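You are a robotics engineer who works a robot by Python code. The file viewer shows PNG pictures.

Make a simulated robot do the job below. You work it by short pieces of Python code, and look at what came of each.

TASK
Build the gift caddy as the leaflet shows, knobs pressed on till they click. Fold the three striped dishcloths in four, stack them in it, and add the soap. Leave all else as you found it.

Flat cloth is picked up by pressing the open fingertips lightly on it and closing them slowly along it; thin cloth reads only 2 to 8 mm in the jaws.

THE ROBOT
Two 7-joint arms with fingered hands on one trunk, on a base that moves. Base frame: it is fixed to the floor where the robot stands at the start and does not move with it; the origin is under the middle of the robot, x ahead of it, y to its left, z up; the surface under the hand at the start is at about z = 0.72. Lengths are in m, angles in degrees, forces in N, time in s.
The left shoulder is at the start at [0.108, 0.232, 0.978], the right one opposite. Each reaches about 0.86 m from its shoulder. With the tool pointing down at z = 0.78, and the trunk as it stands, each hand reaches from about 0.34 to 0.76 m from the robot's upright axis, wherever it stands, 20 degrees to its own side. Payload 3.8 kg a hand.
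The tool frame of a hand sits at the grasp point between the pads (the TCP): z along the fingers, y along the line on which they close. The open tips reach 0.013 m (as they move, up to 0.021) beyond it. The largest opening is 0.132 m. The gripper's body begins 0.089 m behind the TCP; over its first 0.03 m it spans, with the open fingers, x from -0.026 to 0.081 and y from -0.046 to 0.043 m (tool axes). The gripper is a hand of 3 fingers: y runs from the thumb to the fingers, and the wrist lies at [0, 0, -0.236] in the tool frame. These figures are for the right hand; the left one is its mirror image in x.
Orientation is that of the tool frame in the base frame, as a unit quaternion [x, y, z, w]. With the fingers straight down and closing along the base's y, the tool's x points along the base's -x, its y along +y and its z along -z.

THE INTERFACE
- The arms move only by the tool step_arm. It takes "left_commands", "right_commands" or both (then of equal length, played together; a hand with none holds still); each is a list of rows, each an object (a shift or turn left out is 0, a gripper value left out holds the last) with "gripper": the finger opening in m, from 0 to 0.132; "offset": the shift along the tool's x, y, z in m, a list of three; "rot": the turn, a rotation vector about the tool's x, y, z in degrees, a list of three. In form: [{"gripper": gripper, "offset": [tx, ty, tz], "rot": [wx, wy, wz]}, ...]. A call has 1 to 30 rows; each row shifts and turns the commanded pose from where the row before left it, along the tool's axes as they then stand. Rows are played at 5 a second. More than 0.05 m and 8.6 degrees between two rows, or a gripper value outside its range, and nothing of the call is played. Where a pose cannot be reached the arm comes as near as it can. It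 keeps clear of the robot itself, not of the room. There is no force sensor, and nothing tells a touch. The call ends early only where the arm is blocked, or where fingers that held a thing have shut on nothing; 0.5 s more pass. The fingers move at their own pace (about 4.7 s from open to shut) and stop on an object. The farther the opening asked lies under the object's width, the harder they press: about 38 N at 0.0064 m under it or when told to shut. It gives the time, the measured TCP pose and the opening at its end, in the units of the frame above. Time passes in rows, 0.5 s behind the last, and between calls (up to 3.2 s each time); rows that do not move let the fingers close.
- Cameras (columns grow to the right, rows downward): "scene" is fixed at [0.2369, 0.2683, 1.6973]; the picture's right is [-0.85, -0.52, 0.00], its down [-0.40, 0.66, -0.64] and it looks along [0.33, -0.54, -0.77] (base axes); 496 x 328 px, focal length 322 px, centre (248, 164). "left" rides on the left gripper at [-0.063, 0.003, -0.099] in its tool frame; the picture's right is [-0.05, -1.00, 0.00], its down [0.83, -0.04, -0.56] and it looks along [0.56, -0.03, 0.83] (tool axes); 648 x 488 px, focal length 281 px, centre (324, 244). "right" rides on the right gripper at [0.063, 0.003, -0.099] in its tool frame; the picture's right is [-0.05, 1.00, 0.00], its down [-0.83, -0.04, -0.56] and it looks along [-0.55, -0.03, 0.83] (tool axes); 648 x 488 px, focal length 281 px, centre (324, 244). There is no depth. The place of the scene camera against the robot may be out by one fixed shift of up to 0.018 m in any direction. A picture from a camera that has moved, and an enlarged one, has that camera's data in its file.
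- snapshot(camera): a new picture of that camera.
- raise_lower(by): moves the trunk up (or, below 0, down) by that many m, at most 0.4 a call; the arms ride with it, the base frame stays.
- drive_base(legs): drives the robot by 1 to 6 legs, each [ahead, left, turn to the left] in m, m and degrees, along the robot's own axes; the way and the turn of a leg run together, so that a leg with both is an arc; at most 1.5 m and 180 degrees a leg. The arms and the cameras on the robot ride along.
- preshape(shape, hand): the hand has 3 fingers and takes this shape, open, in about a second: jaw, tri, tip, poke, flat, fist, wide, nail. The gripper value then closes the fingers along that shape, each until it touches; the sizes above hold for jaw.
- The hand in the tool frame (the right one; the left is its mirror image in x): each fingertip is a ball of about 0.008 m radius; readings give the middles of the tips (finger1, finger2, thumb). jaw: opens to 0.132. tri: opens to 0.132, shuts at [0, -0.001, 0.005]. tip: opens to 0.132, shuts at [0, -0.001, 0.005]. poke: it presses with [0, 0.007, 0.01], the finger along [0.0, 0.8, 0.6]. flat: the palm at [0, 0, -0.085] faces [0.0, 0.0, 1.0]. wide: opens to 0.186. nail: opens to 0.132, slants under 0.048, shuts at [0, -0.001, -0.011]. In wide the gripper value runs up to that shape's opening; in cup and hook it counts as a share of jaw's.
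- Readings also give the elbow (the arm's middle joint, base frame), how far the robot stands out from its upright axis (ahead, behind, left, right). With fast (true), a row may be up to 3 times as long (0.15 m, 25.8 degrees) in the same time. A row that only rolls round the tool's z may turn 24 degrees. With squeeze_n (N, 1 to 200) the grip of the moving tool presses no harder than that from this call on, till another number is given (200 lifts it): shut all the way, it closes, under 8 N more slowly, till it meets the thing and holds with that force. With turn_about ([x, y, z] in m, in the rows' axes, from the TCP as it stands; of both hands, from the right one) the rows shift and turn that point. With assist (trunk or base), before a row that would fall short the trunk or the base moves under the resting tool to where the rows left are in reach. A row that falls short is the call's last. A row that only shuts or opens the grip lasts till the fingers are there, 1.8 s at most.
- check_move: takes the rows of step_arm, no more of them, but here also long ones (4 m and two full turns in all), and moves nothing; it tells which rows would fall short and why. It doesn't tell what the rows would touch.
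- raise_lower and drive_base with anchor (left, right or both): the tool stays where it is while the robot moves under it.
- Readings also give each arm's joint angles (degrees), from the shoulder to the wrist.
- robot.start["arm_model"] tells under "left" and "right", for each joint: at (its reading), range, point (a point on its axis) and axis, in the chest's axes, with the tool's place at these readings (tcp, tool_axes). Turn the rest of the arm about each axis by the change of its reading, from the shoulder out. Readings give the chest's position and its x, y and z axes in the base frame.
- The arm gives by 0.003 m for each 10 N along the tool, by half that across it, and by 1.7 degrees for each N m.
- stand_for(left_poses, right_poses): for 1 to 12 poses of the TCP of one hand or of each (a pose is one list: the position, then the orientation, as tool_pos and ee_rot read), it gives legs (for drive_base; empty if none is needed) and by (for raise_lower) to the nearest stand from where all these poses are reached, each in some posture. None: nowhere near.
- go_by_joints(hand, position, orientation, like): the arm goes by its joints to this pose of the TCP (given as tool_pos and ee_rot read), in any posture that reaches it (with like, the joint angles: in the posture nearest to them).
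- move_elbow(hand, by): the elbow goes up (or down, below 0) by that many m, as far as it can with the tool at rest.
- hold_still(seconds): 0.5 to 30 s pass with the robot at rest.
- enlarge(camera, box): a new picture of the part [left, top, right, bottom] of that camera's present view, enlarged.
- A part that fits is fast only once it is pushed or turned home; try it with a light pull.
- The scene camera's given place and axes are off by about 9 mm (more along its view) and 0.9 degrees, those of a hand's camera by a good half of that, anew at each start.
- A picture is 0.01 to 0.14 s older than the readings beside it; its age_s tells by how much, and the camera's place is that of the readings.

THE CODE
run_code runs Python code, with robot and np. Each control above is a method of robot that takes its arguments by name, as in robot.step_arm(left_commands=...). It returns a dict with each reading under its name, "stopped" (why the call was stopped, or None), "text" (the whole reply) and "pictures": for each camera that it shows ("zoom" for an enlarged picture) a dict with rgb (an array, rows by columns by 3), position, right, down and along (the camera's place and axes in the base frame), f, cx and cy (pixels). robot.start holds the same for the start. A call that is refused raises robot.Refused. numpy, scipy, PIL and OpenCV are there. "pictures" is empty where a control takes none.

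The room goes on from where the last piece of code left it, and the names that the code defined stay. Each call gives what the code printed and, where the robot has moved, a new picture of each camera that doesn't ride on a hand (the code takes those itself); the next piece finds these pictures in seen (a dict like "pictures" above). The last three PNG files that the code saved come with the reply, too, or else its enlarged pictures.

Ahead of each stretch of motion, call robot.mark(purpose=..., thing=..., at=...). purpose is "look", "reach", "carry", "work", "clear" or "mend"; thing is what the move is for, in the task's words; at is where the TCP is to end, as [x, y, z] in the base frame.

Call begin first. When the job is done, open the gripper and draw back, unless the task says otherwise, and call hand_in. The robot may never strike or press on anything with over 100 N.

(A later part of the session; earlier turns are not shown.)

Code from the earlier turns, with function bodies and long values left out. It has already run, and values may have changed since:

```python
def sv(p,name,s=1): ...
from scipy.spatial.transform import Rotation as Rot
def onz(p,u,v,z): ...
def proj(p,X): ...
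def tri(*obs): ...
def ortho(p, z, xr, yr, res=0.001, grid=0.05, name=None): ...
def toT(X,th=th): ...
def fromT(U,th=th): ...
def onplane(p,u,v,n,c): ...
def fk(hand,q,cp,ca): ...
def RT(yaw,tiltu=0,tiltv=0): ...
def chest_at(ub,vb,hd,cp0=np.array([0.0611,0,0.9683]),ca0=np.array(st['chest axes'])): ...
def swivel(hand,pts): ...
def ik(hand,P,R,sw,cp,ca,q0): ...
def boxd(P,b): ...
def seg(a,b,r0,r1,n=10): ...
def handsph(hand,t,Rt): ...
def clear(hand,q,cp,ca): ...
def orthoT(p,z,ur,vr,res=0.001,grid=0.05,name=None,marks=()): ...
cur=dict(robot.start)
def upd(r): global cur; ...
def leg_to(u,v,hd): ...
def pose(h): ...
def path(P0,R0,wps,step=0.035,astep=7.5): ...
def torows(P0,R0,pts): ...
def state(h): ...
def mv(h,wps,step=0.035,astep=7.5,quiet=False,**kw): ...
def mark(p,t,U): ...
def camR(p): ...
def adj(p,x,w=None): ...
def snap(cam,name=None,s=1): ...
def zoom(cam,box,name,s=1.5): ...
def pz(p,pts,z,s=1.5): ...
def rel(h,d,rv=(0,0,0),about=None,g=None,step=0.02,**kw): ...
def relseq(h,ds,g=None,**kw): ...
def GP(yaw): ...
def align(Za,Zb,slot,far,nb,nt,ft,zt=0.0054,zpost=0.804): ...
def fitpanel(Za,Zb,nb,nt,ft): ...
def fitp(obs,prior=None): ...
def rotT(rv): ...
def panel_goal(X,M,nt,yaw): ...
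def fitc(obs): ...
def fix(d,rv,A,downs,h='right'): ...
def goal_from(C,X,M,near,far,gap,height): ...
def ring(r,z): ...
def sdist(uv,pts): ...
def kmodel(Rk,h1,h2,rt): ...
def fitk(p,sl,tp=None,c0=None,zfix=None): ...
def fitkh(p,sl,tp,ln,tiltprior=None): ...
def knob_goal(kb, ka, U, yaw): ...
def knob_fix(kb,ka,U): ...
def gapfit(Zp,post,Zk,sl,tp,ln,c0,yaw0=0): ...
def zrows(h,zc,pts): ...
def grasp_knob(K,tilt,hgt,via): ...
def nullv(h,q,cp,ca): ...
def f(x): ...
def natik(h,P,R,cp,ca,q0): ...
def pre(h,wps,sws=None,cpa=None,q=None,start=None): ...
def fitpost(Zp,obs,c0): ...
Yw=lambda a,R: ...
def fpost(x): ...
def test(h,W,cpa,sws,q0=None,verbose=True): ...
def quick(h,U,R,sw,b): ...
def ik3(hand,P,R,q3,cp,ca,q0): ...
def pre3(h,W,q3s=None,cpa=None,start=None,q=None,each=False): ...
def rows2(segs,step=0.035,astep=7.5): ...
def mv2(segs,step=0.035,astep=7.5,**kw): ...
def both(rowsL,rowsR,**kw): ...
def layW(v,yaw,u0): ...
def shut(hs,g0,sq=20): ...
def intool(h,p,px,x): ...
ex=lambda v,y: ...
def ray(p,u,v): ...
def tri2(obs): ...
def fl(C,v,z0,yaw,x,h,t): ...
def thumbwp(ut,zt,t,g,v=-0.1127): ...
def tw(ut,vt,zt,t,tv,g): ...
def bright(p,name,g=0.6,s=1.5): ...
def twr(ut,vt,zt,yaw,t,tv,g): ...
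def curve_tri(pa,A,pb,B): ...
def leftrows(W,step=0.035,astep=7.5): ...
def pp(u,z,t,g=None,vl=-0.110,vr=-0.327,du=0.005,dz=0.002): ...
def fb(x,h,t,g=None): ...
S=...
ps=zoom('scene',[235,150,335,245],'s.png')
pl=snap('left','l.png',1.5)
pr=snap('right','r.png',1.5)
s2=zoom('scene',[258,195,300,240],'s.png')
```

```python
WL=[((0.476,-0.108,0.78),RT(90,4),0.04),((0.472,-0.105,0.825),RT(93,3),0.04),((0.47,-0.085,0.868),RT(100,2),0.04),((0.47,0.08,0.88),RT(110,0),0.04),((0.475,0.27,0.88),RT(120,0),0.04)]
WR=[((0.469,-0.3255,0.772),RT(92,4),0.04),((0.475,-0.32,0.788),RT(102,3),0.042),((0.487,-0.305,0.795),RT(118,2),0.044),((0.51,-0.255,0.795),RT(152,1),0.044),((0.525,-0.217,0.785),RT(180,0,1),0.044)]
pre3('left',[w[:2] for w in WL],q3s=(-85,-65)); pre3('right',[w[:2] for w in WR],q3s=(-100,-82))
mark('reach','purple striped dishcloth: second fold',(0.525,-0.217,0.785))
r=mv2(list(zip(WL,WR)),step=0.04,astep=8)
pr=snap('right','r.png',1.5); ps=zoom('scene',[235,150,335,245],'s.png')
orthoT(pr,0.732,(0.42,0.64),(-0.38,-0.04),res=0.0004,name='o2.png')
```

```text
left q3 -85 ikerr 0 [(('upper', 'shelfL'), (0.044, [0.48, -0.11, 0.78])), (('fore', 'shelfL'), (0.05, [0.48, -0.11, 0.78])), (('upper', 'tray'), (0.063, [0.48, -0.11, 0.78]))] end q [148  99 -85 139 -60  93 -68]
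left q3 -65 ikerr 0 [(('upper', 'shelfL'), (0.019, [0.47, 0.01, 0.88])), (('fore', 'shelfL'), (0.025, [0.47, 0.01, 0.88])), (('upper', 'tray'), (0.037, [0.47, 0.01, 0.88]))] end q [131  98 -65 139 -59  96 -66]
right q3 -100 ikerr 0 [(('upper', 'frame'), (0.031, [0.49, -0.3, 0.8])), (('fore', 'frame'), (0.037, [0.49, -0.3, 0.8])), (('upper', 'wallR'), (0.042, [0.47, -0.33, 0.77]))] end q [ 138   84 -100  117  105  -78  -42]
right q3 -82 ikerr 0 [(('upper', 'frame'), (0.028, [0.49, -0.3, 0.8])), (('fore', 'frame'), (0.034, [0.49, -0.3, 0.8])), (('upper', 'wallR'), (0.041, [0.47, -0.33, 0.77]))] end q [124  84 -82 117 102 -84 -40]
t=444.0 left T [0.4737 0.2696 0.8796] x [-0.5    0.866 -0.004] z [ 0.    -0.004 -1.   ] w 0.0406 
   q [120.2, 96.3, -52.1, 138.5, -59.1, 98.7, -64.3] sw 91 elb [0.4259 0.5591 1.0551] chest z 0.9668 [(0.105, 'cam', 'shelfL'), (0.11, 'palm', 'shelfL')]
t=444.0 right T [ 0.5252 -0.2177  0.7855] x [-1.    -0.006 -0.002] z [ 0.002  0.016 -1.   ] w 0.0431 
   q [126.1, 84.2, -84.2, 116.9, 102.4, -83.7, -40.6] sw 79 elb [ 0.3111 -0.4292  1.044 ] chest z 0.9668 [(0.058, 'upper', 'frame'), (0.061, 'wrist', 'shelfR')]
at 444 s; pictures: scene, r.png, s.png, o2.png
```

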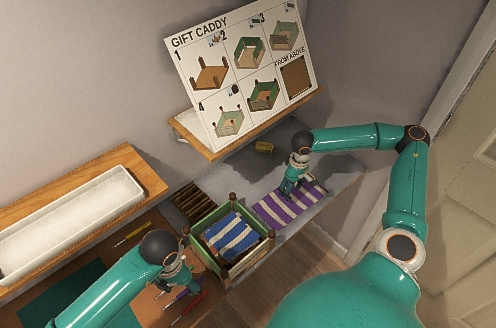

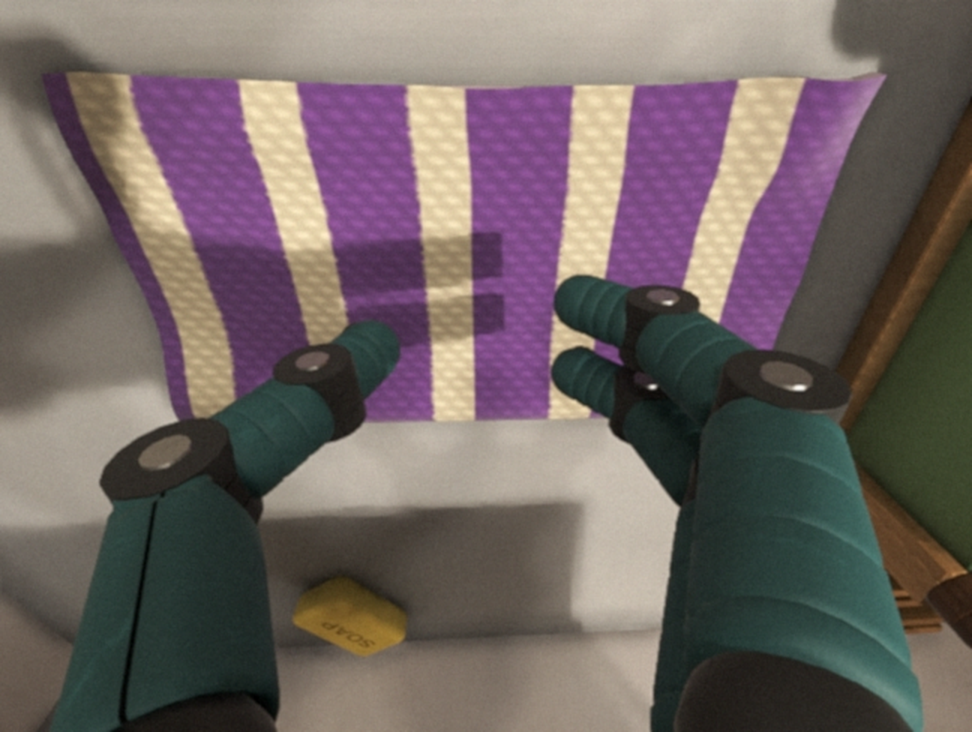

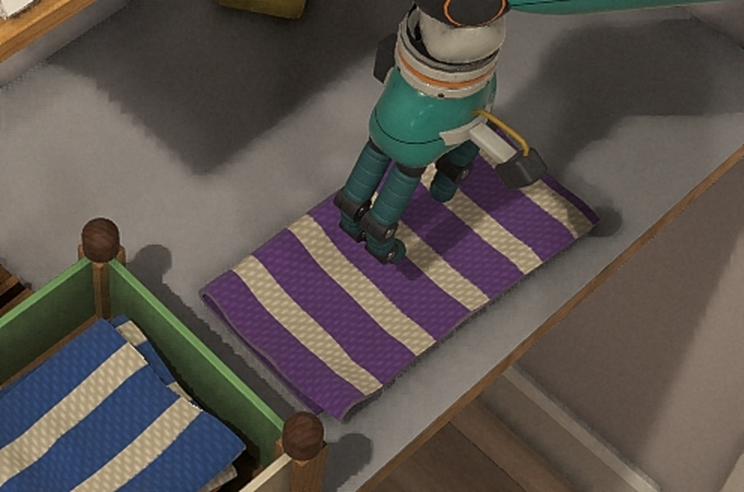

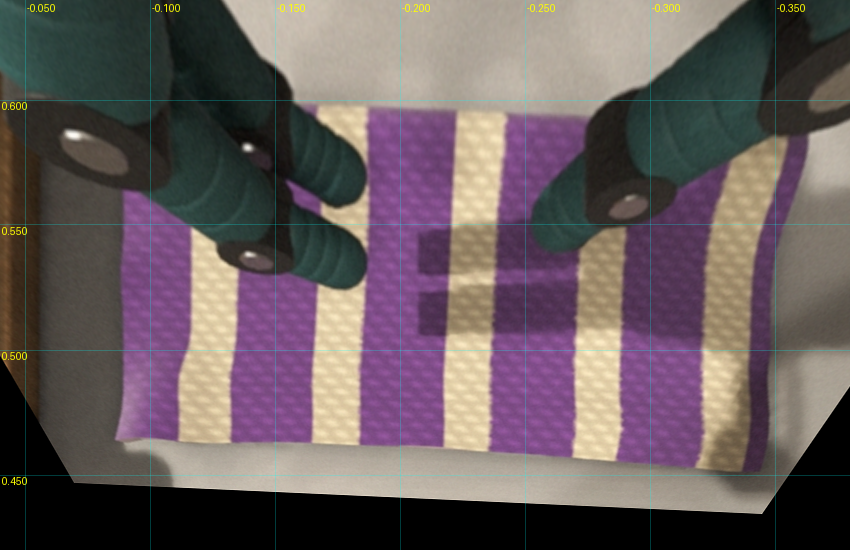

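```python
mark('reach','purple striped dishcloth: second fold',(0.529,-0.219,0.7372))
r=mv('right',[((0.529,-0.2195,0.752),RT(178,0,1),0.044),((0.529,-0.2195,0.7372),RT(178,0,1),0.044,0.008)],step=0.02)
mark('work','purple striped dishcloth: second fold',(0.529,-0.219,0.7372))
shut(('right',),0.044,25)
pr=snap('right','r.png',1.5); ps=zoom('scene',[235,150,335,245],'s.png')
```

```text
t=445.0 right T [ 0.5291 -0.2186  0.7398] x [-0.999  0.037 -0.001] z [ 0.002  0.016 -1.   ] w 0.0434 
   q [122.6, 82.5, -88.2, 116.6, 97.7, -77.8, -37.9] sw 77 elb [ 0.3192 -0.4279  1.0308] chest z 0.9674 [(0.059, 'upper', 'frame'), (0.065, 'fore', 'frame')]
right [ 0.5294 -0.2181  0.7388] w 0.0115 [[0.0125, 0.0103, 0.0032], [-0.0116, 0.0093, 0.0029], [0.0009, -0.008, 0.0012]]
at 448 s; pictures: scene, r.png, s.png
```

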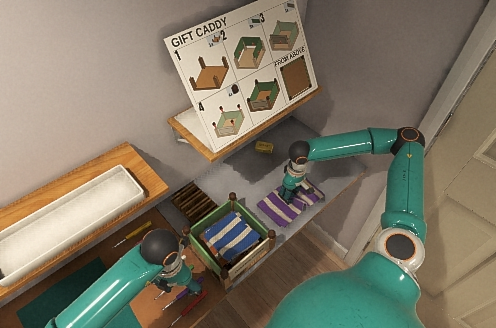

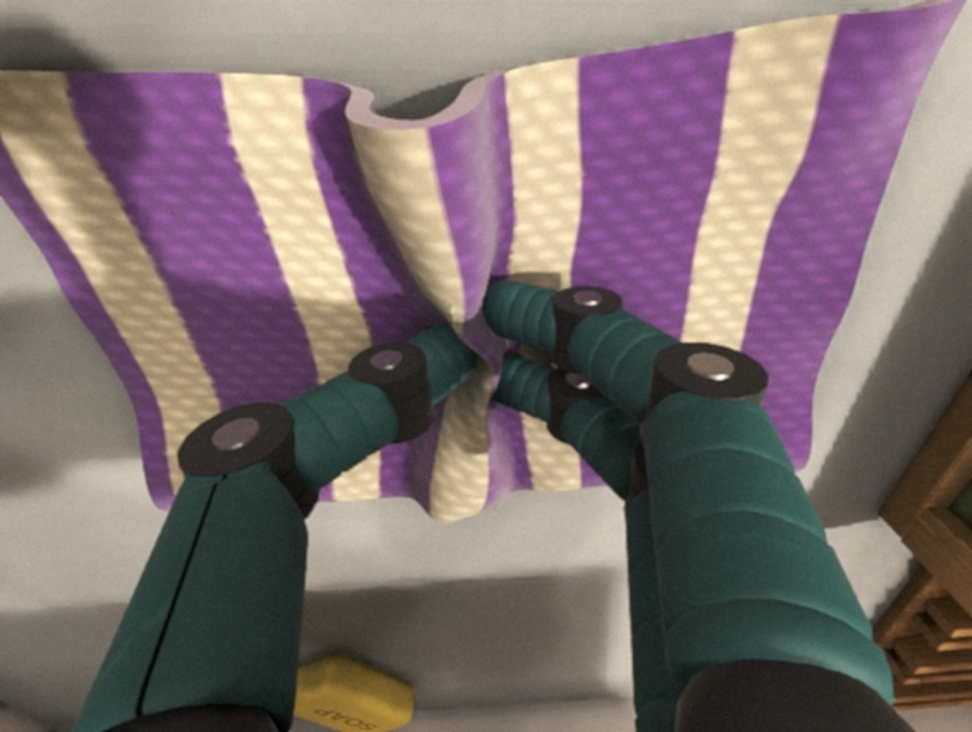

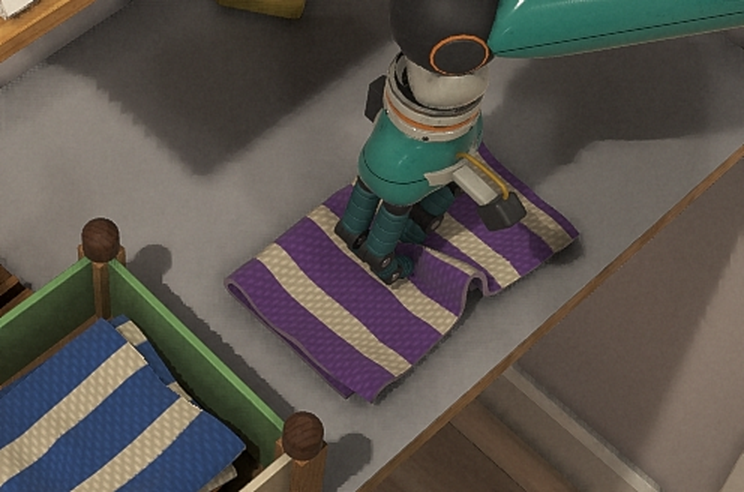

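```python
mark('work','purple striped dishcloth: second fold',(0.535,-0.19,0.89))
r=mv('right',[((0.529,-0.219,0.76),RT(178,0,1),None,0.012),((0.53,-0.216,0.84),RT(179,0,0),None,0.02),((0.535,-0.19,0.89),RT(180,0,0),None,0.02)],step=0.02)
pr=snap('right','r.png',1.5); ps=zoom('scene',[205,135,345,285],'s.png'); pc=zoom('scene',[190,185,285,285],'c.png')
```

```text
t=450.7 right T [ 0.5348 -0.1908  0.8888] x [-1.     0.008  0.004] z [-0.004  0.001 -1.   ] w 0.0092 
   q [137.0, 78.9, -79.2, 109.3, 111.6, -96.6, -37.9] sw 84 elb [ 0.3311 -0.4046  1.081 ] chest z 0.9676 [(0.048, 'wrist', 'shelfR'), (0.056, 'wrist', 'leaflet')]
at 452 s; pictures: scene, r.png, s.png, c.png
```

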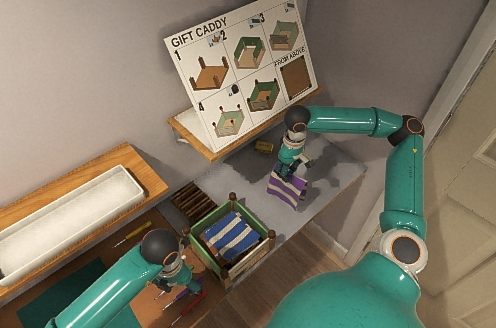

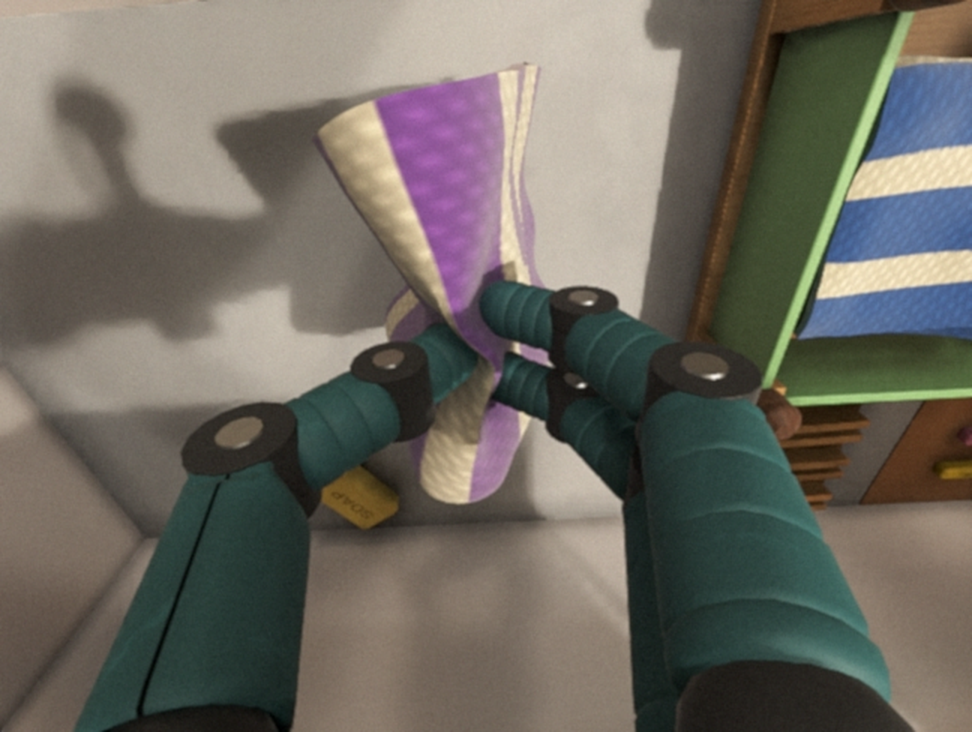

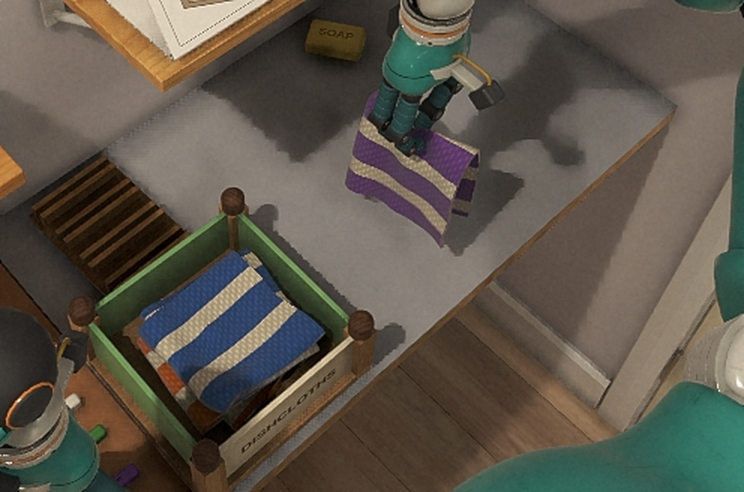

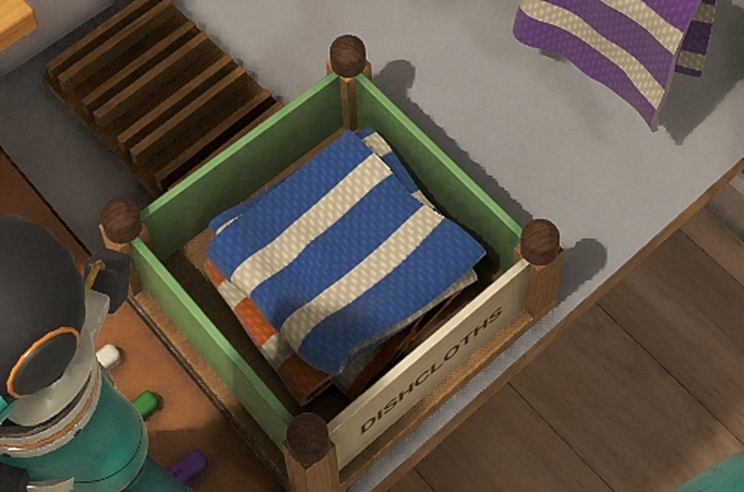

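```python
curve_tri(pr,[(880,158),(960,147)],pc,[(445,217),(410,252),(370,282),(330,312),(302,345)])
curve_tri(pr,[(850,298),(960,290)],pc,[(375,152),(335,185),(290,217),(255,250),(230,280)])
```

```text
(880, 158) [445. 217.] (array([ 0.5075, -0.0111,  0.7878]), [0.0006, 0.0006])
(960, 147) [410. 252.] (array([0.5047, 0.022 , 0.7875]), [0.0, 0.0])
(850, 298) [375. 152.] (array([ 0.5702, -0.0055,  0.7968]), [0.0, 0.0])
(960, 290) [337. 183.] (array([0.5628, 0.0324, 0.81  ]), [0.0, 0.0])
at 452 s; pictures: none, as the robot has not moved
```

```python
W=[((0.540,-0.115,0.90),RT(180,0,0),None,0.025),((0.542,-0.075,0.874),RT(180,0,2),None,0.016),((0.542,-0.03,0.862),RT(180,0,6),None,0.016),((0.542,0.015,0.848),RT(180,0,9),None,0.016),((0.542,0.055,0.832),RT(180,0,12),None,0.014),((0.542,0.085,0.818),RT(180,0,14),None,0.012),((0.542,0.102,0.806),RT(180,0,15),None,0.009)]
pre3('right',[w[:2] for w in W],q3s=(-95,-75))
mark('carry','purple striped dishcloth',(0.542,0.106,0.795))
r=mv('right',W)
pr=snap('right','r.png',1.5); ps=zoom('scene',[190,185,285,285],'s.png')
```

```text
right q3 -95 ikerr 0 [(('wrist', 'shelfR'), (0.042, [0.54, -0.08, 0.87])), (('fore', 'shelfR'), (0.048, [0.54, 0.06, 0.83])), (('wrist', 'leaflet'), (0.05, [0.54, -0.08, 0.87]))] end q [145  42 -95 103 115 -61 -15]
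right q3 -75 ikerr 0 [(('wrist', 'shelfR'), (0.042, [0.54, -0.08, 0.87])), (('fore', 'shelfR'), (0.048, [0.54, 0.06, 0.83])), (('wrist', 'leaflet'), (0.05, [0.54, -0.08, 0.87]))] end q [129  41 -75 103 102 -76 -10]
t=456.8 right T [0.5411 0.1015 0.8055] x [-1.    -0.007 -0.005] z [ 0.003  0.255 -0.967] w 0.0092 
   q [133.4, 41.7, -80.7, 103.2, 104.7, -71.9, -10.9] sw 80 elb [ 0.4601 -0.2463  1.046 ] chest z 0.9681 [(0.044, 'wrist', 'shelfR'), (0.05, 'fore', 'shelfR')]
at 457 s; pictures: scene, r.png, s.png
```

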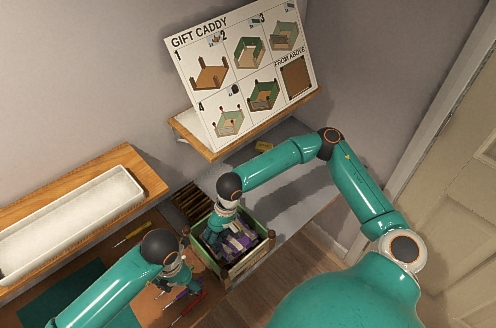

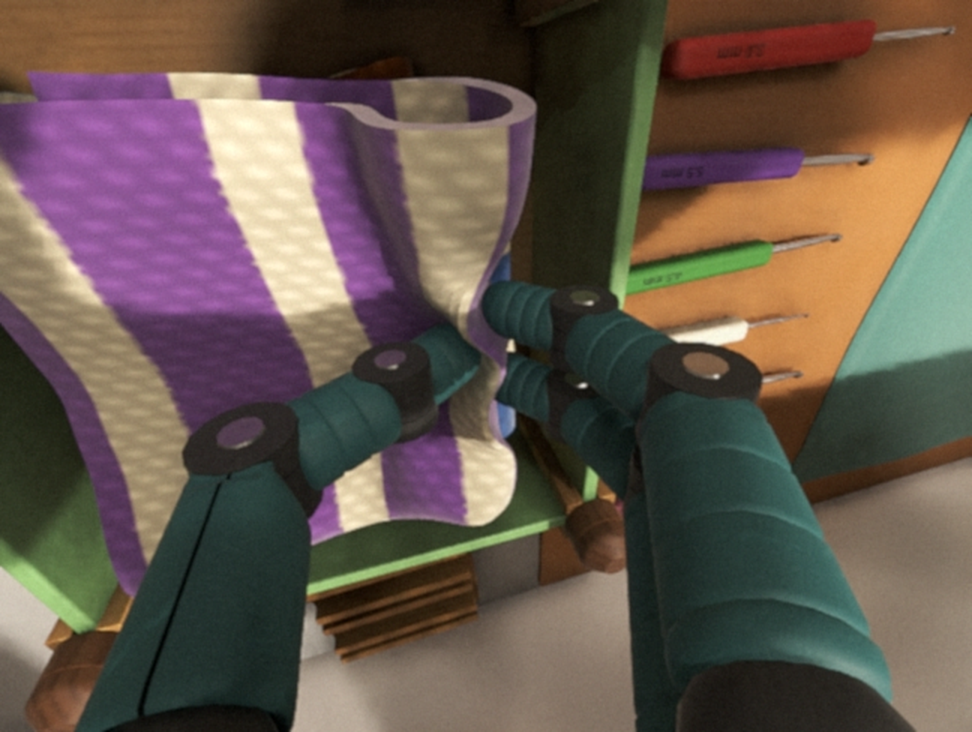

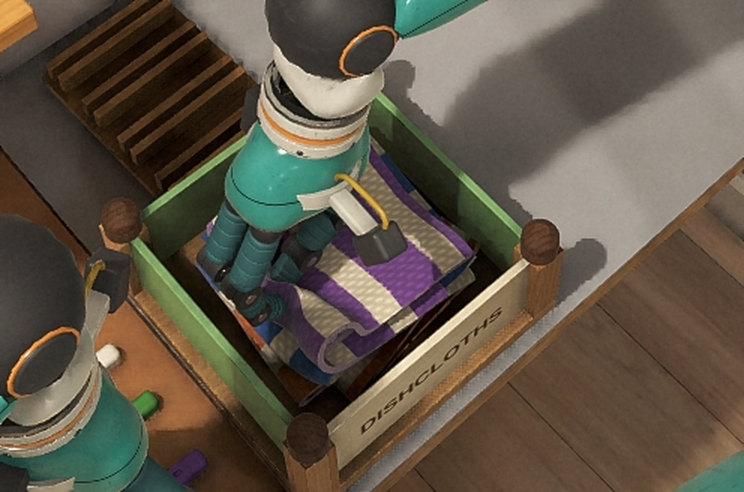

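```python
r=mv('right',[((0.542,0.1035,0.792),RT(180,0,15),None,0.007)])
mark('clear','purple striped dishcloth',(0.53,0.07,0.875))
r=mv('right',[((0.542,0.1035,0.793),RT(180,0,15),0.016),((0.542,0.1035,0.794),RT(180,0,15),0.022),((0.542,0.104,0.806),RT(180,0,14),0.026,0.007),((0.542,0.104,0.83),RT(180,0,12),0.028,0.014),((0.53,0.07,0.875),RT(180,0,4),0.04,0.025)])
pr=snap('right','r.png',1.5); ps=zoom('scene',[190,185,285,285],'s.png')
```

```text
t=457.7 right T [0.5419 0.1036 0.7927] x [-1.     0.003  0.002] z [-0.001  0.262 -0.965] w 0.0095 
   q [132.7, 41.3, -82.2, 103.2, 103.9, -70.0, -10.6] sw 79 elb [ 0.4618 -0.2458  1.0408] chest z 0.9688 [(0.045, 'wrist', 'shelfR'), (0.051, 'fore', 'shelfR')]
t=460.0 right T [0.5306 0.0702 0.8738] x [-1.     0.003 -0.002] z [ 0.002  0.073 -0.997] w 0.0409 
   q [143.9, 42.0, -80.5, 100.0, 113.0, -85.5, -10.9] sw 76 elb [ 0.4461 -0.2339  1.1001] chest z 0.967 [(0.056, 'wrist', 'shelfR'), (0.068, 'palm', 'shelfR')]
at 460 s; pictures: scene, r.png, s.png
```

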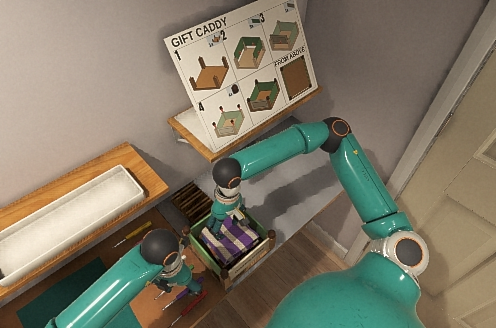

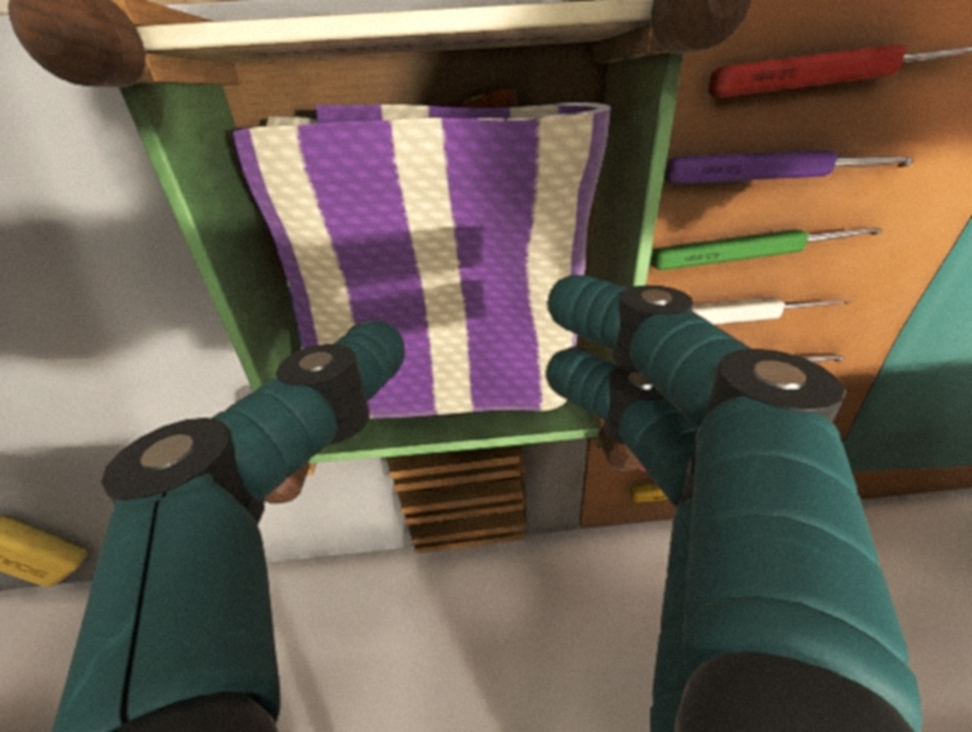

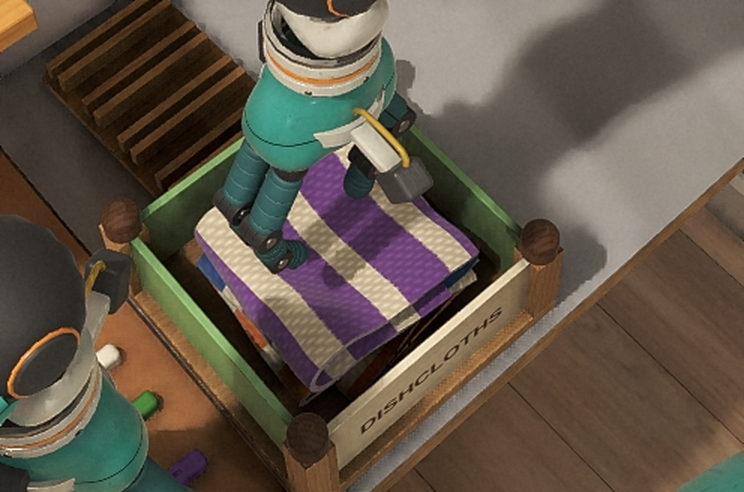

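```python
for z in (0.785,0.79,0.795,0.80):
    X=pz(pr,[(320,280),(422,262),(533,240),(252,128),(539,120),(540,410),(435,414)],z); print(z,X.round(3).tolist(),np.round(X[1,1]-X[0,1],4),np.round(X[2,1]-X[1,1],4))
pstack=pr
def RS(yaw,t):  # yaw, then lean the tip about the closing axis toward -x
    return RT(yaw)@Rot.from_euler('y',-t,degrees=True).as_matrix()
print(toT(RS(215,18)[:,2]))
W=[((0.535,-0.08,0.875),RS(190,8)),((0.575,-0.22,0.845),RS(203,20)),((0.635,-0.30,0.797),RS(212,28)),((0.70,-0.33,0.780),RS(215,28)),((0.75,-0.328,0.772),RS(215,25)),((0.767,-0.318,0.760),RS(215,22)),((0.768,-0.318,0.7445),RS(215,20))]
pre3('right',W,q3s=(-95,-78),each=True)
```

```text
0.785 [[0.537, 0.001], [0.533, 0.05], [0.526, 0.102], [0.475, -0.008], [0.479, 0.104], [0.628, 0.106], [0.624, 0.044]] 0.0482 0.052
0.79 [[0.535, 0.003], [0.531, 0.05], [0.525, 0.101], [0.474, -0.006], [0.478, 0.103], [0.624, 0.105], [0.62, 0.045]] 0.047 0.0507
0.795 [[0.534, 0.005], [0.529, 0.051], [0.523, 0.1], [0.474, -0.004], [0.478, 0.102], [0.62, 0.104], [0.615, 0.046]] 0.0458 0.0493
0.8 [[0.532, 0.007], [0.527, 0.051], [0.522, 0.099], [0.474, -0.002], [0.478, 0.101], [0.615, 0.103], [0.611, 0.046]] 0.0445 0.048
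[ 0.2531  0.1772 -0.9511]
     [ 0.535 -0.08   0.875] [152  67 -95 117 111 -79 -32] sw 70 (0.071, 'wrist', 'shelfR')
     [ 0.575 -0.22   0.845] [141  92 -95 119 100 -68 -67] sw 78 (0.048, 'upper', 'frame')
     [ 0.635 -0.3    0.797] [ 128   94  -95  102  107  -53 -100] sw 75 (0.036, 'upper', 'frame')
     [ 0.7  -0.33  0.78] [ 124   83  -95   81  117  -55 -117] sw 73 (0.015, 'wrist', 'shelfR')
     [ 0.75  -0.328  0.772] [ 124   71  -95   63  119  -60 -123] sw 72 (0.015, 'fore', 'shelfR')
     [ 0.767 -0.318  0.76 ] [ 124   65  -95   55  119  -63 -123] sw 72 (0.018, 'fore', 'shelfR')
     [ 0.768 -0.318  0.744] [ 122   63  -95   53  118  -64 -124] sw 71 (0.028, 'fore', 'shelfR')
right q3 -95 ikerr 0 [(('wrist', 'shelfR'), (0.015, [0.7, -0.33, 0.78])), (('fore', 'shelfR'), (0.015, [0.75, -0.33, 0.77])), (('wrist', 'leaflet'), (0.025, [0.72, -0.33, 0.78]))] end q [ 122   63  -95   53  118  -64 -124]
     [ 0.535 -0.08   0.875] [139  67 -78 117 106 -88 -29] sw 81 (0.071, 'wrist', 'shelfR')
     [ 0.575 -0.22   0.845] [127  91 -78 119  98 -73 -66] sw 83 (0.042, 'upper', 'frame')
     [ 0.635 -0.3    0.797] [114  94 -78 102 104 -57 -99] sw 80 (0.031, 'upper', 'frame')
     [ 0.7  -0.33  0.78] [ 113   83  -78   81  110  -60 -115] sw 81 (0.015, 'wrist', 'shelfR')
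     [ 0.75  -0.328  0.772] [ 115   71  -78   63  109  -66 -120] sw 83 (0.016, 'wrist', 'shelfR')
     [ 0.767 -0.318  0.76 ] [ 116   64  -78   55  107  -69 -121] sw 84 (0.023, 'wrist', 'shelfR')
     [ 0.768 -0.318  0.744] [ 115   62  -78   52  106  -70 -121] sw 84 (0.036, 'fore', 'shelfR')
right q3 -78 ikerr 0 [(('wrist', 'shelfR'), (0.015, [0.7, -0.33, 0.78])), (('fore', 'shelfR'), (0.019, [0.72, -0.33, 0.78])), (('wrist', 'leaflet'), (0.025, [0.72, -0.33, 0.78]))] end q [ 115   62  -78   52  106  -70 -121]
at 460 s; pictures: none, as the robot has not moved
```

```python
W=[((0.535,-0.08,0.875),RS(190,8),0.055),((0.575,-0.225,0.843),RS(203,21),0.07),((0.64,-0.335,0.788),RS(213,31),0.082)]
pre3('right',[w[:2] for w in W]+[((0.70,-0.352,0.767),RS(215,31)),((0.745,-0.333,0.755),RS(215,26)),((0.768,-0.318,0.743),RS(215,20))],q3s=(-95,-78),each=True)
mark('reach','soap',(0.768,-0.318,0.743))
r=mv('right',W,step=0.04)
pr=snap('right','r.png',1.5); ps=zoom('scene',[248,132,284,162],'s.png'); bright(ps,'s.png'); pc=zoom('scene',[190,185,285,285],'c.png')
```

```text
[ 0.535 -0.08   0.875] [152  67 -95 117 111 -79 -32] sw 70 (0.071, 'wrist', 'shelfR')
     [ 0.575 -0.225  0.843] [140  93 -95 119 100 -67 -68] sw 78 (0.045, 'upper', 'frame')
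     [ 0.64  -0.335  0.788] [ 124   96  -95   98  113  -50 -112] sw 74 (0.031, 'upper', 'frame')
     [ 0.7   -0.352  0.767] [ 121   85  -95   79  121  -51 -124] sw 71 (0.036, 'wrist', 'shelfR')
     [ 0.745 -0.333  0.755] [ 122   73  -95   65  120  -57 -124] sw 71 (0.033, 'fore', 'shelfR')
     [ 0.768 -0.318  0.743] [ 122   63  -95   53  118  -64 -124] sw 71 (0.03, 'fore', 'shelfR')
right q3 -95 ikerr 0 [(('fore', 'shelfR'), (0.03, [0.77, -0.32, 0.74])), (('upper', 'frame'), (0.031, [0.64, -0.34, 0.79])), (('wrist', 'shelfR'), (0.034, [0.72, -0.34, 0.76]))] end q [ 122   63  -95   53  118  -64 -124]
     [ 0.535 -0.08   0.875] [139  67 -78 117 106 -88 -29] sw 81 (0.071, 'wrist', 'shelfR')
     [ 0.575 -0.225  0.843] [126  93 -78 119  98 -71 -67] sw 83 (0.039, 'upper', 'frame')
     [ 0.64  -0.335  0.788] [ 110   96  -78   98  110  -53 -110] sw 78 (0.027, 'upper', 'frame')
     [ 0.7   -0.352  0.767] [ 110   85  -78   79  114  -56 -121] sw 79 (0.036, 'wrist', 'shelfR')
     [ 0.745 -0.333  0.755] [ 113   72  -78   65  110  -63 -121] sw 82 (0.035, 'wrist', 'shelfR')
     [ 0.768 -0.318  0.743] [ 115   62  -78   52  105  -70 -121] sw 84 (0.037, 'fore', 'shelfR')
right q3 -78 ikerr 0 [(('upper', 'frame'), (0.027, [0.62, -0.31, 0.8])), (('fore', 'frame'), (0.033, [0.62, -0.31, 0.8])), (('wrist', 'shelfR'), (0.034, [0.72, -0.34, 0.76]))] end q [ 115   62  -78   52  105  -70 -121]
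t=463.0 right T [ 0.6409 -0.3352  0.7892] x [-0.719 -0.466 -0.516] z [ 0.435  0.277 -0.857] w 0.0806 
   q [112.0, 95.9, -80.2, 97.5, 110.3, -52.7, -109.9] sw 77 elb [ 0.2469 -0.4592  1.0259] chest z 0.9674 [(0.028, 'upper', 'frame'), (0.034, 'fore', 'frame')]
at 463 s; pictures: scene, r.png, s.png, c.png
```

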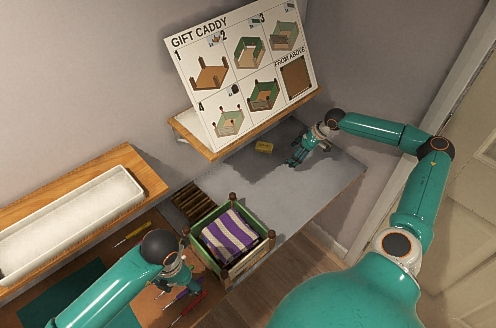

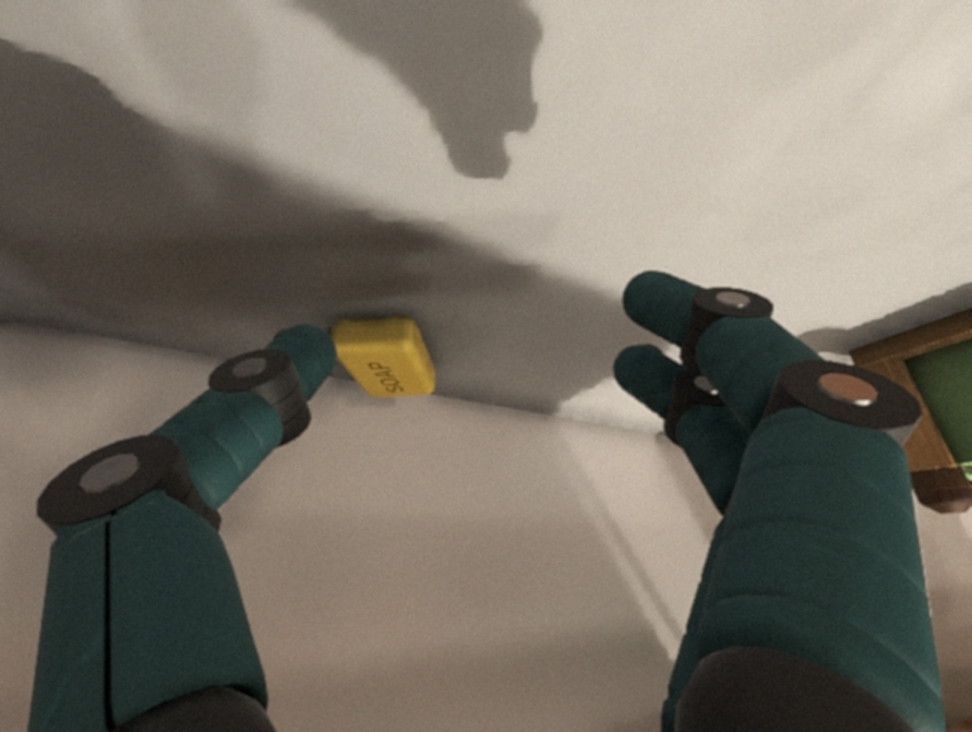

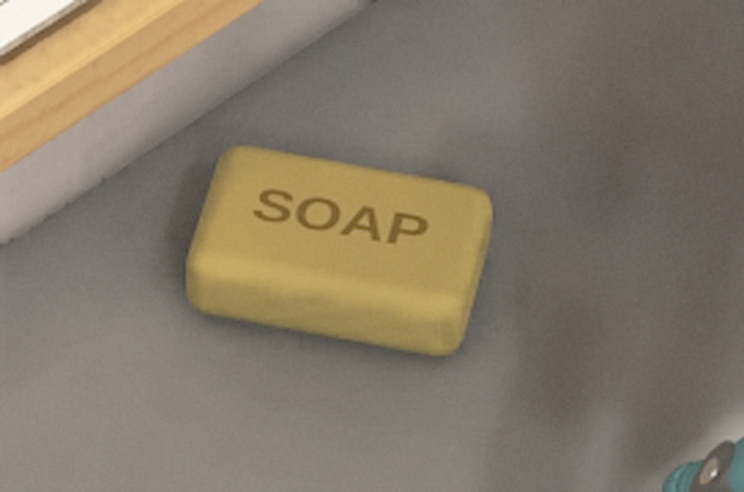

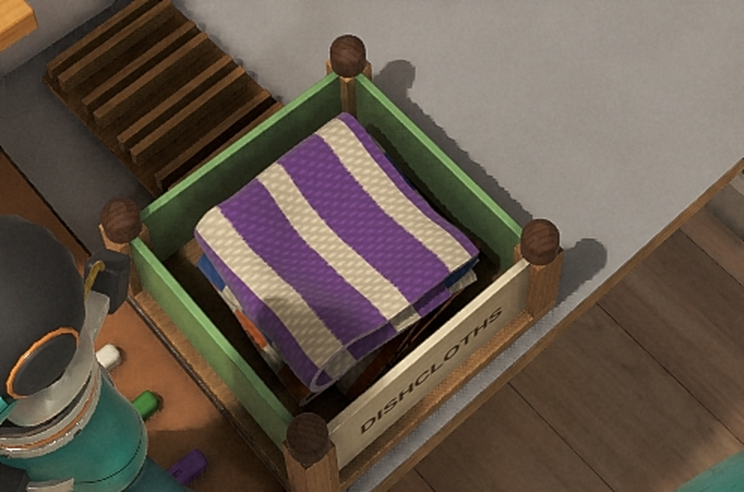

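```python
b3=zoom('right',[205,195,305,275],'b3.png',1.5); bright(b3,'b3.png',0.7)
print(pz(ps,[(228,142),(497,187),(463,312),(183,262)],0.747), pz(ps,[(187,308),(457,358)],0.727), pz(ps,[(341,218)],0.7495))
```

```text
[[ 0.8114  -0.31491]
 [ 0.75546 -0.35433]
 [ 0.73104 -0.31847]
 [ 0.78867 -0.27872]] [[ 0.78996 -0.28175]
 [ 0.7333  -0.32026]] [[ 0.77196 -0.31629]]
at 463 s; pictures: b3.png
```

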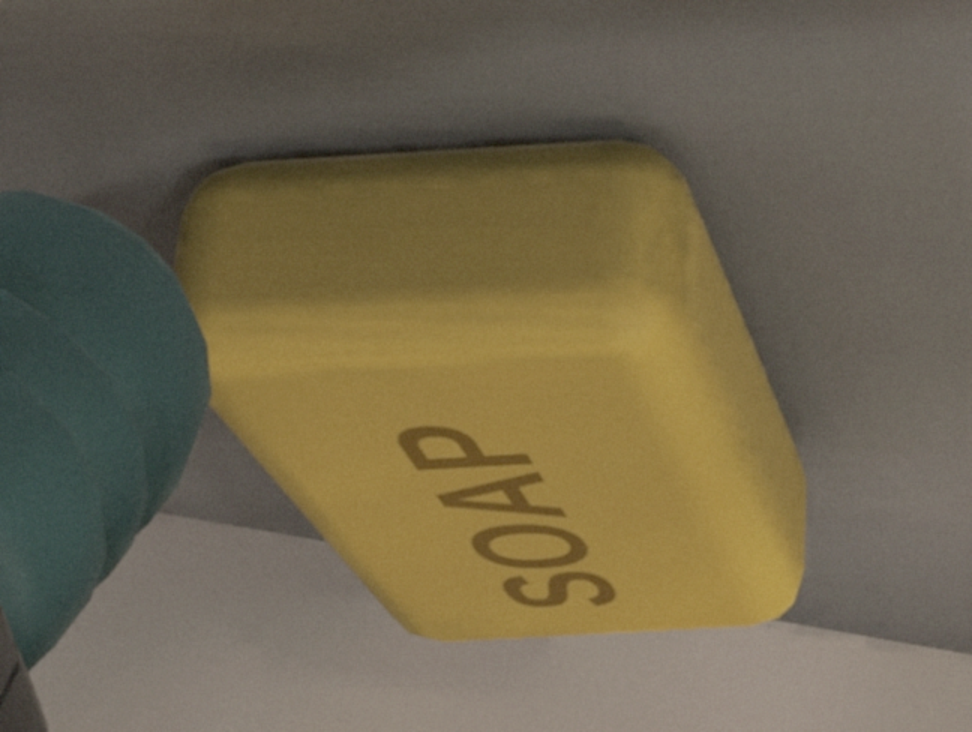

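```python
X,res=tri2([(b3,(515,522)),(ps,(341,218))]); print(X,res)
print(pz(b3,[(515,522),(415,637),(800,620),(680,330),(195,350)],0.747))
# knuckle clearance to the back wall at the grasp
for g in (0.08,0.044):
    R=RS(215,20);P=fromT((0.768,-0.319,0.743))
    print([toT(P+R@np.array(p)).round(3).tolist() for p in [(-0.02,-g/2-0.016,0.005),(-0.012,-g/2-0.045,-0.025),(-0.028,g/2+0.045,-0.025)]])
```

```text
[ 0.7765 -0.321   0.7404] [0.0015, 0.0015]
[[ 0.75939 -0.32512]
 [ 0.79111 -0.3249 ]
 [ 0.76977 -0.292  ]
 [ 0.718   -0.32554]
 [ 0.73868 -0.3583 ]]
[[0.817, -0.353, 0.745], [0.819, -0.387, 0.771], [0.734, -0.239, 0.776]]
[[0.807, -0.338, 0.745], [0.809, -0.372, 0.771], [0.744, -0.254, 0.776]]
at 463 s; pictures: none, as the robot has not moved
```

```python
W=[((0.695,-0.366,0.767),RS(215,30),0.074),((0.738,-0.342,0.754),RS(215,23),0.068),((0.760,-0.3268,0.746),RS(215,16),0.068,0.012),((0.766,-0.3225,0.7415),RS(215,14),0.068,0.006)]
pre3('right',[w[:2] for w in W],q3s=(-92,-75))
r=mv('right',W,step=0.02)
pr=snap('right','r.png',1.5); bright(pr,'r.png',0.8); ps=zoom('scene',[245,120,305,170],'s.png'); bright(ps,'s.png')
P,R=pose('right'); print([toT(P+R@np.array(t)).round(4) for t in cur['right_fingertips']])
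```

```text
right q3 -92 ikerr 0 [(('fore', 'shelfR'), (0.024, [0.76, -0.33, 0.75])), (('wrist', 'shelfR'), (0.029, [0.76, -0.33, 0.75])), (('fore', 'leaflet'), (0.035, [0.76, -0.33, 0.75]))] end q [ 122   58  -92   45  113  -72 -124]
right q3 -75 ikerr 0 [(('wrist', 'shelfR'), (0.029, [0.76, -0.33, 0.75])), (('fore', 'shelfR'), (0.031, [0.76, -0.33, 0.75])), (('upper', 'frame'), (0.033, [0.67, -0.35, 0.78]))] end q [ 115   57  -75   45  100  -77 -122]
t=465.8 right T [ 0.7658 -0.3217  0.7412] x [-0.794 -0.559 -0.239] z [ 0.191  0.143 -0.971] w 0.0686 
   q [119.9, 57.3, -87.3, 44.1, 109.9, -73.8, -124.1] sw 77 elb [ 0.423  -0.3404  0.99  ] chest z 0.968 [(0.027, 'fore', 'shelfR'), (0.031, 'wrist', 'shelfR')]
[array([ 0.7324, -0.2934,  0.733 ]), array([ 0.7521, -0.2801,  0.7397]), array([ 0.7917, -0.3564,  0.7374])]
at 466 s; pictures: scene, r.png, s.png
```

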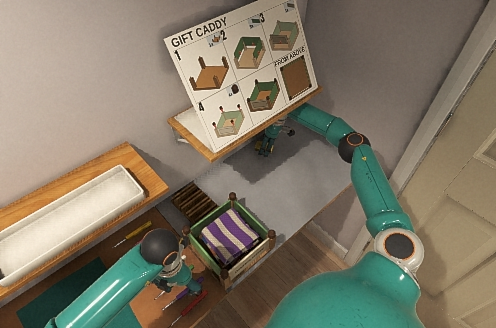

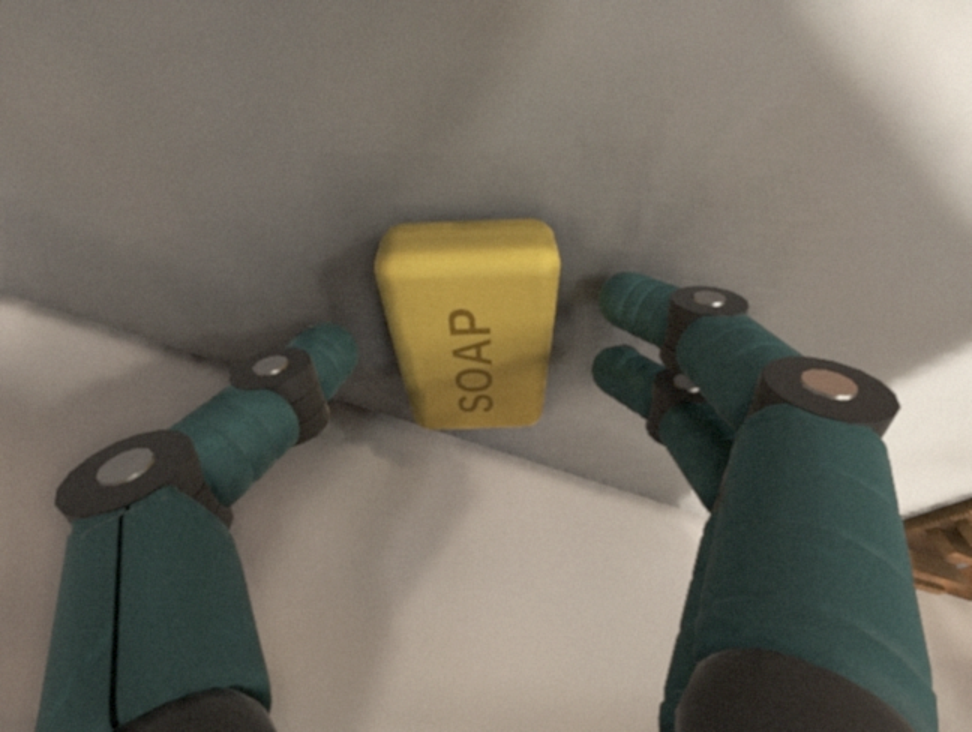

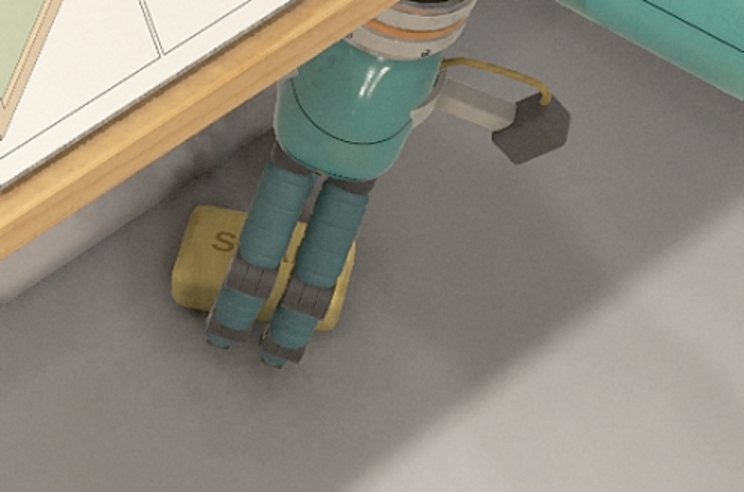

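```python
mark('reach','soap',(0.766,-0.3225,0.7412))
r=upd(robot.step_arm(right_commands=[{'gripper':0.05},{'gripper':0.03},{'gripper':0.03}],squeeze_n=14)); state('right'); print(cur['right_fingertips'])
W=[((0.764,-0.324,0.749),RS(215,16),None,0.008),((0.738,-0.333,0.758),RS(215,24),None,0.015),((0.69,-0.335,0.771),RS(214,30),None,0.022),((0.63,-0.30,0.80),RS(209,29),None,0.03),((0.572,-0.20,0.86),RS(198,20),None,0.035),((0.545,-0.07,0.872),RS(187,15),None,0.035),((0.541,0.025,0.858),RS(181,14),None,0.03),((0.541,0.05,0.825),RS(180,14),None,0.018)]
pre3('right',[w[:2] for w in W]+[((0.541,0.05,0.795),RS(180,14))],q3s=(-95,-75))
pr=snap('right','r.png',1.5); bright(pr,'r.png',0.8)
```

```text
t=467.9 right T [ 0.7656 -0.3219  0.7411] x [-0.793 -0.559 -0.241] z [ 0.192  0.145 -0.971] w 0.04 
   q [119.9, 57.4, -87.3, 44.2, 109.8, -73.7, -124.1] sw 77 elb [ 0.4217 -0.3409  0.99  ] chest z 0.968 [(0.027, 'fore', 'shelfR'), (0.031, 'wrist', 'shelfR')]
[[0.0119, 0.028, 0.0045], [-0.0123, 0.0279, 0.0051], [0.0, -0.0293, 0.0041]]
right q3 -95 ikerr 0 [(('fore', 'shelfR'), (0.019, [0.76, -0.32, 0.75])), (('wrist', 'shelfR'), (0.026, [0.76, -0.32, 0.75])), (('fore', 'leaflet'), (0.031, [0.76, -0.32, 0.75]))] end q [146  42 -95 115  94 -72   2]
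right q3 -75 ikerr 0 [(('wrist', 'shelfR'), (0.026, [0.76, -0.32, 0.75])), (('upper', 'frame'), (0.028, [0.63, -0.3, 0.8])), (('fore', 'shelfR'), (0.029, [0.76, -0.32, 0.75]))] end q [129  41 -75 114  85 -90   2]
at 468 s; pictures: scene, r.png
```

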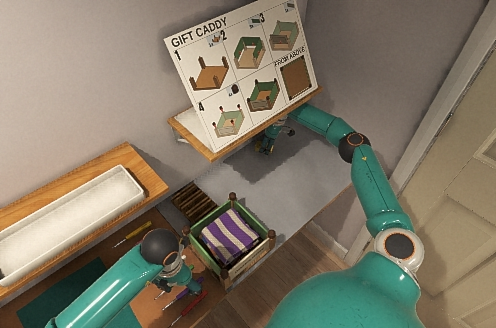

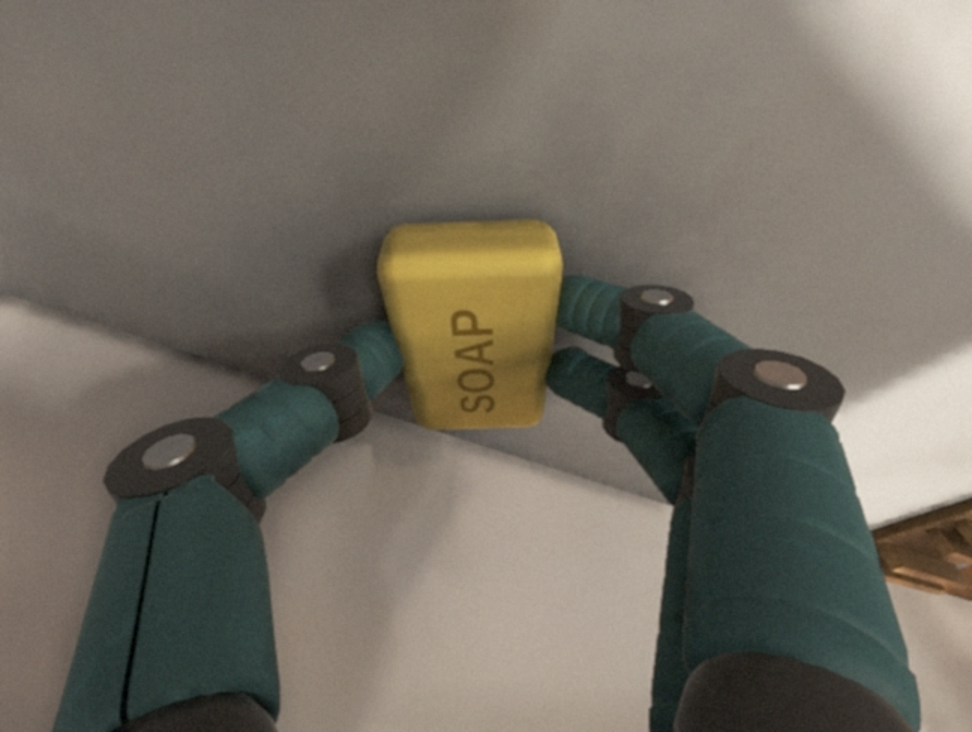

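```python
mark('carry','soap',(0.541,0.05,0.797))
r=mv('right',W)
pr=snap('right','r.png',1.5); ps=zoom('scene',[190,185,285,285],'s.png')
```

```text
t=473.3 right T [0.5412 0.0506 0.8228] x [-0.97  -0.002 -0.243] z [ 0.243 -0.005 -0.97 ] w 0.0398 
   q [141.4, 43.1, -84.5, 113.4, 93.8, -81.6, 0.8] sw 73 elb [ 0.4489 -0.2435  1.0869] chest z 0.9682 [(0.094, 'wrist', 'shelfR'), (0.107, 'fore', 'shelfR')]
at 473 s; pictures: scene, r.png, s.png
```

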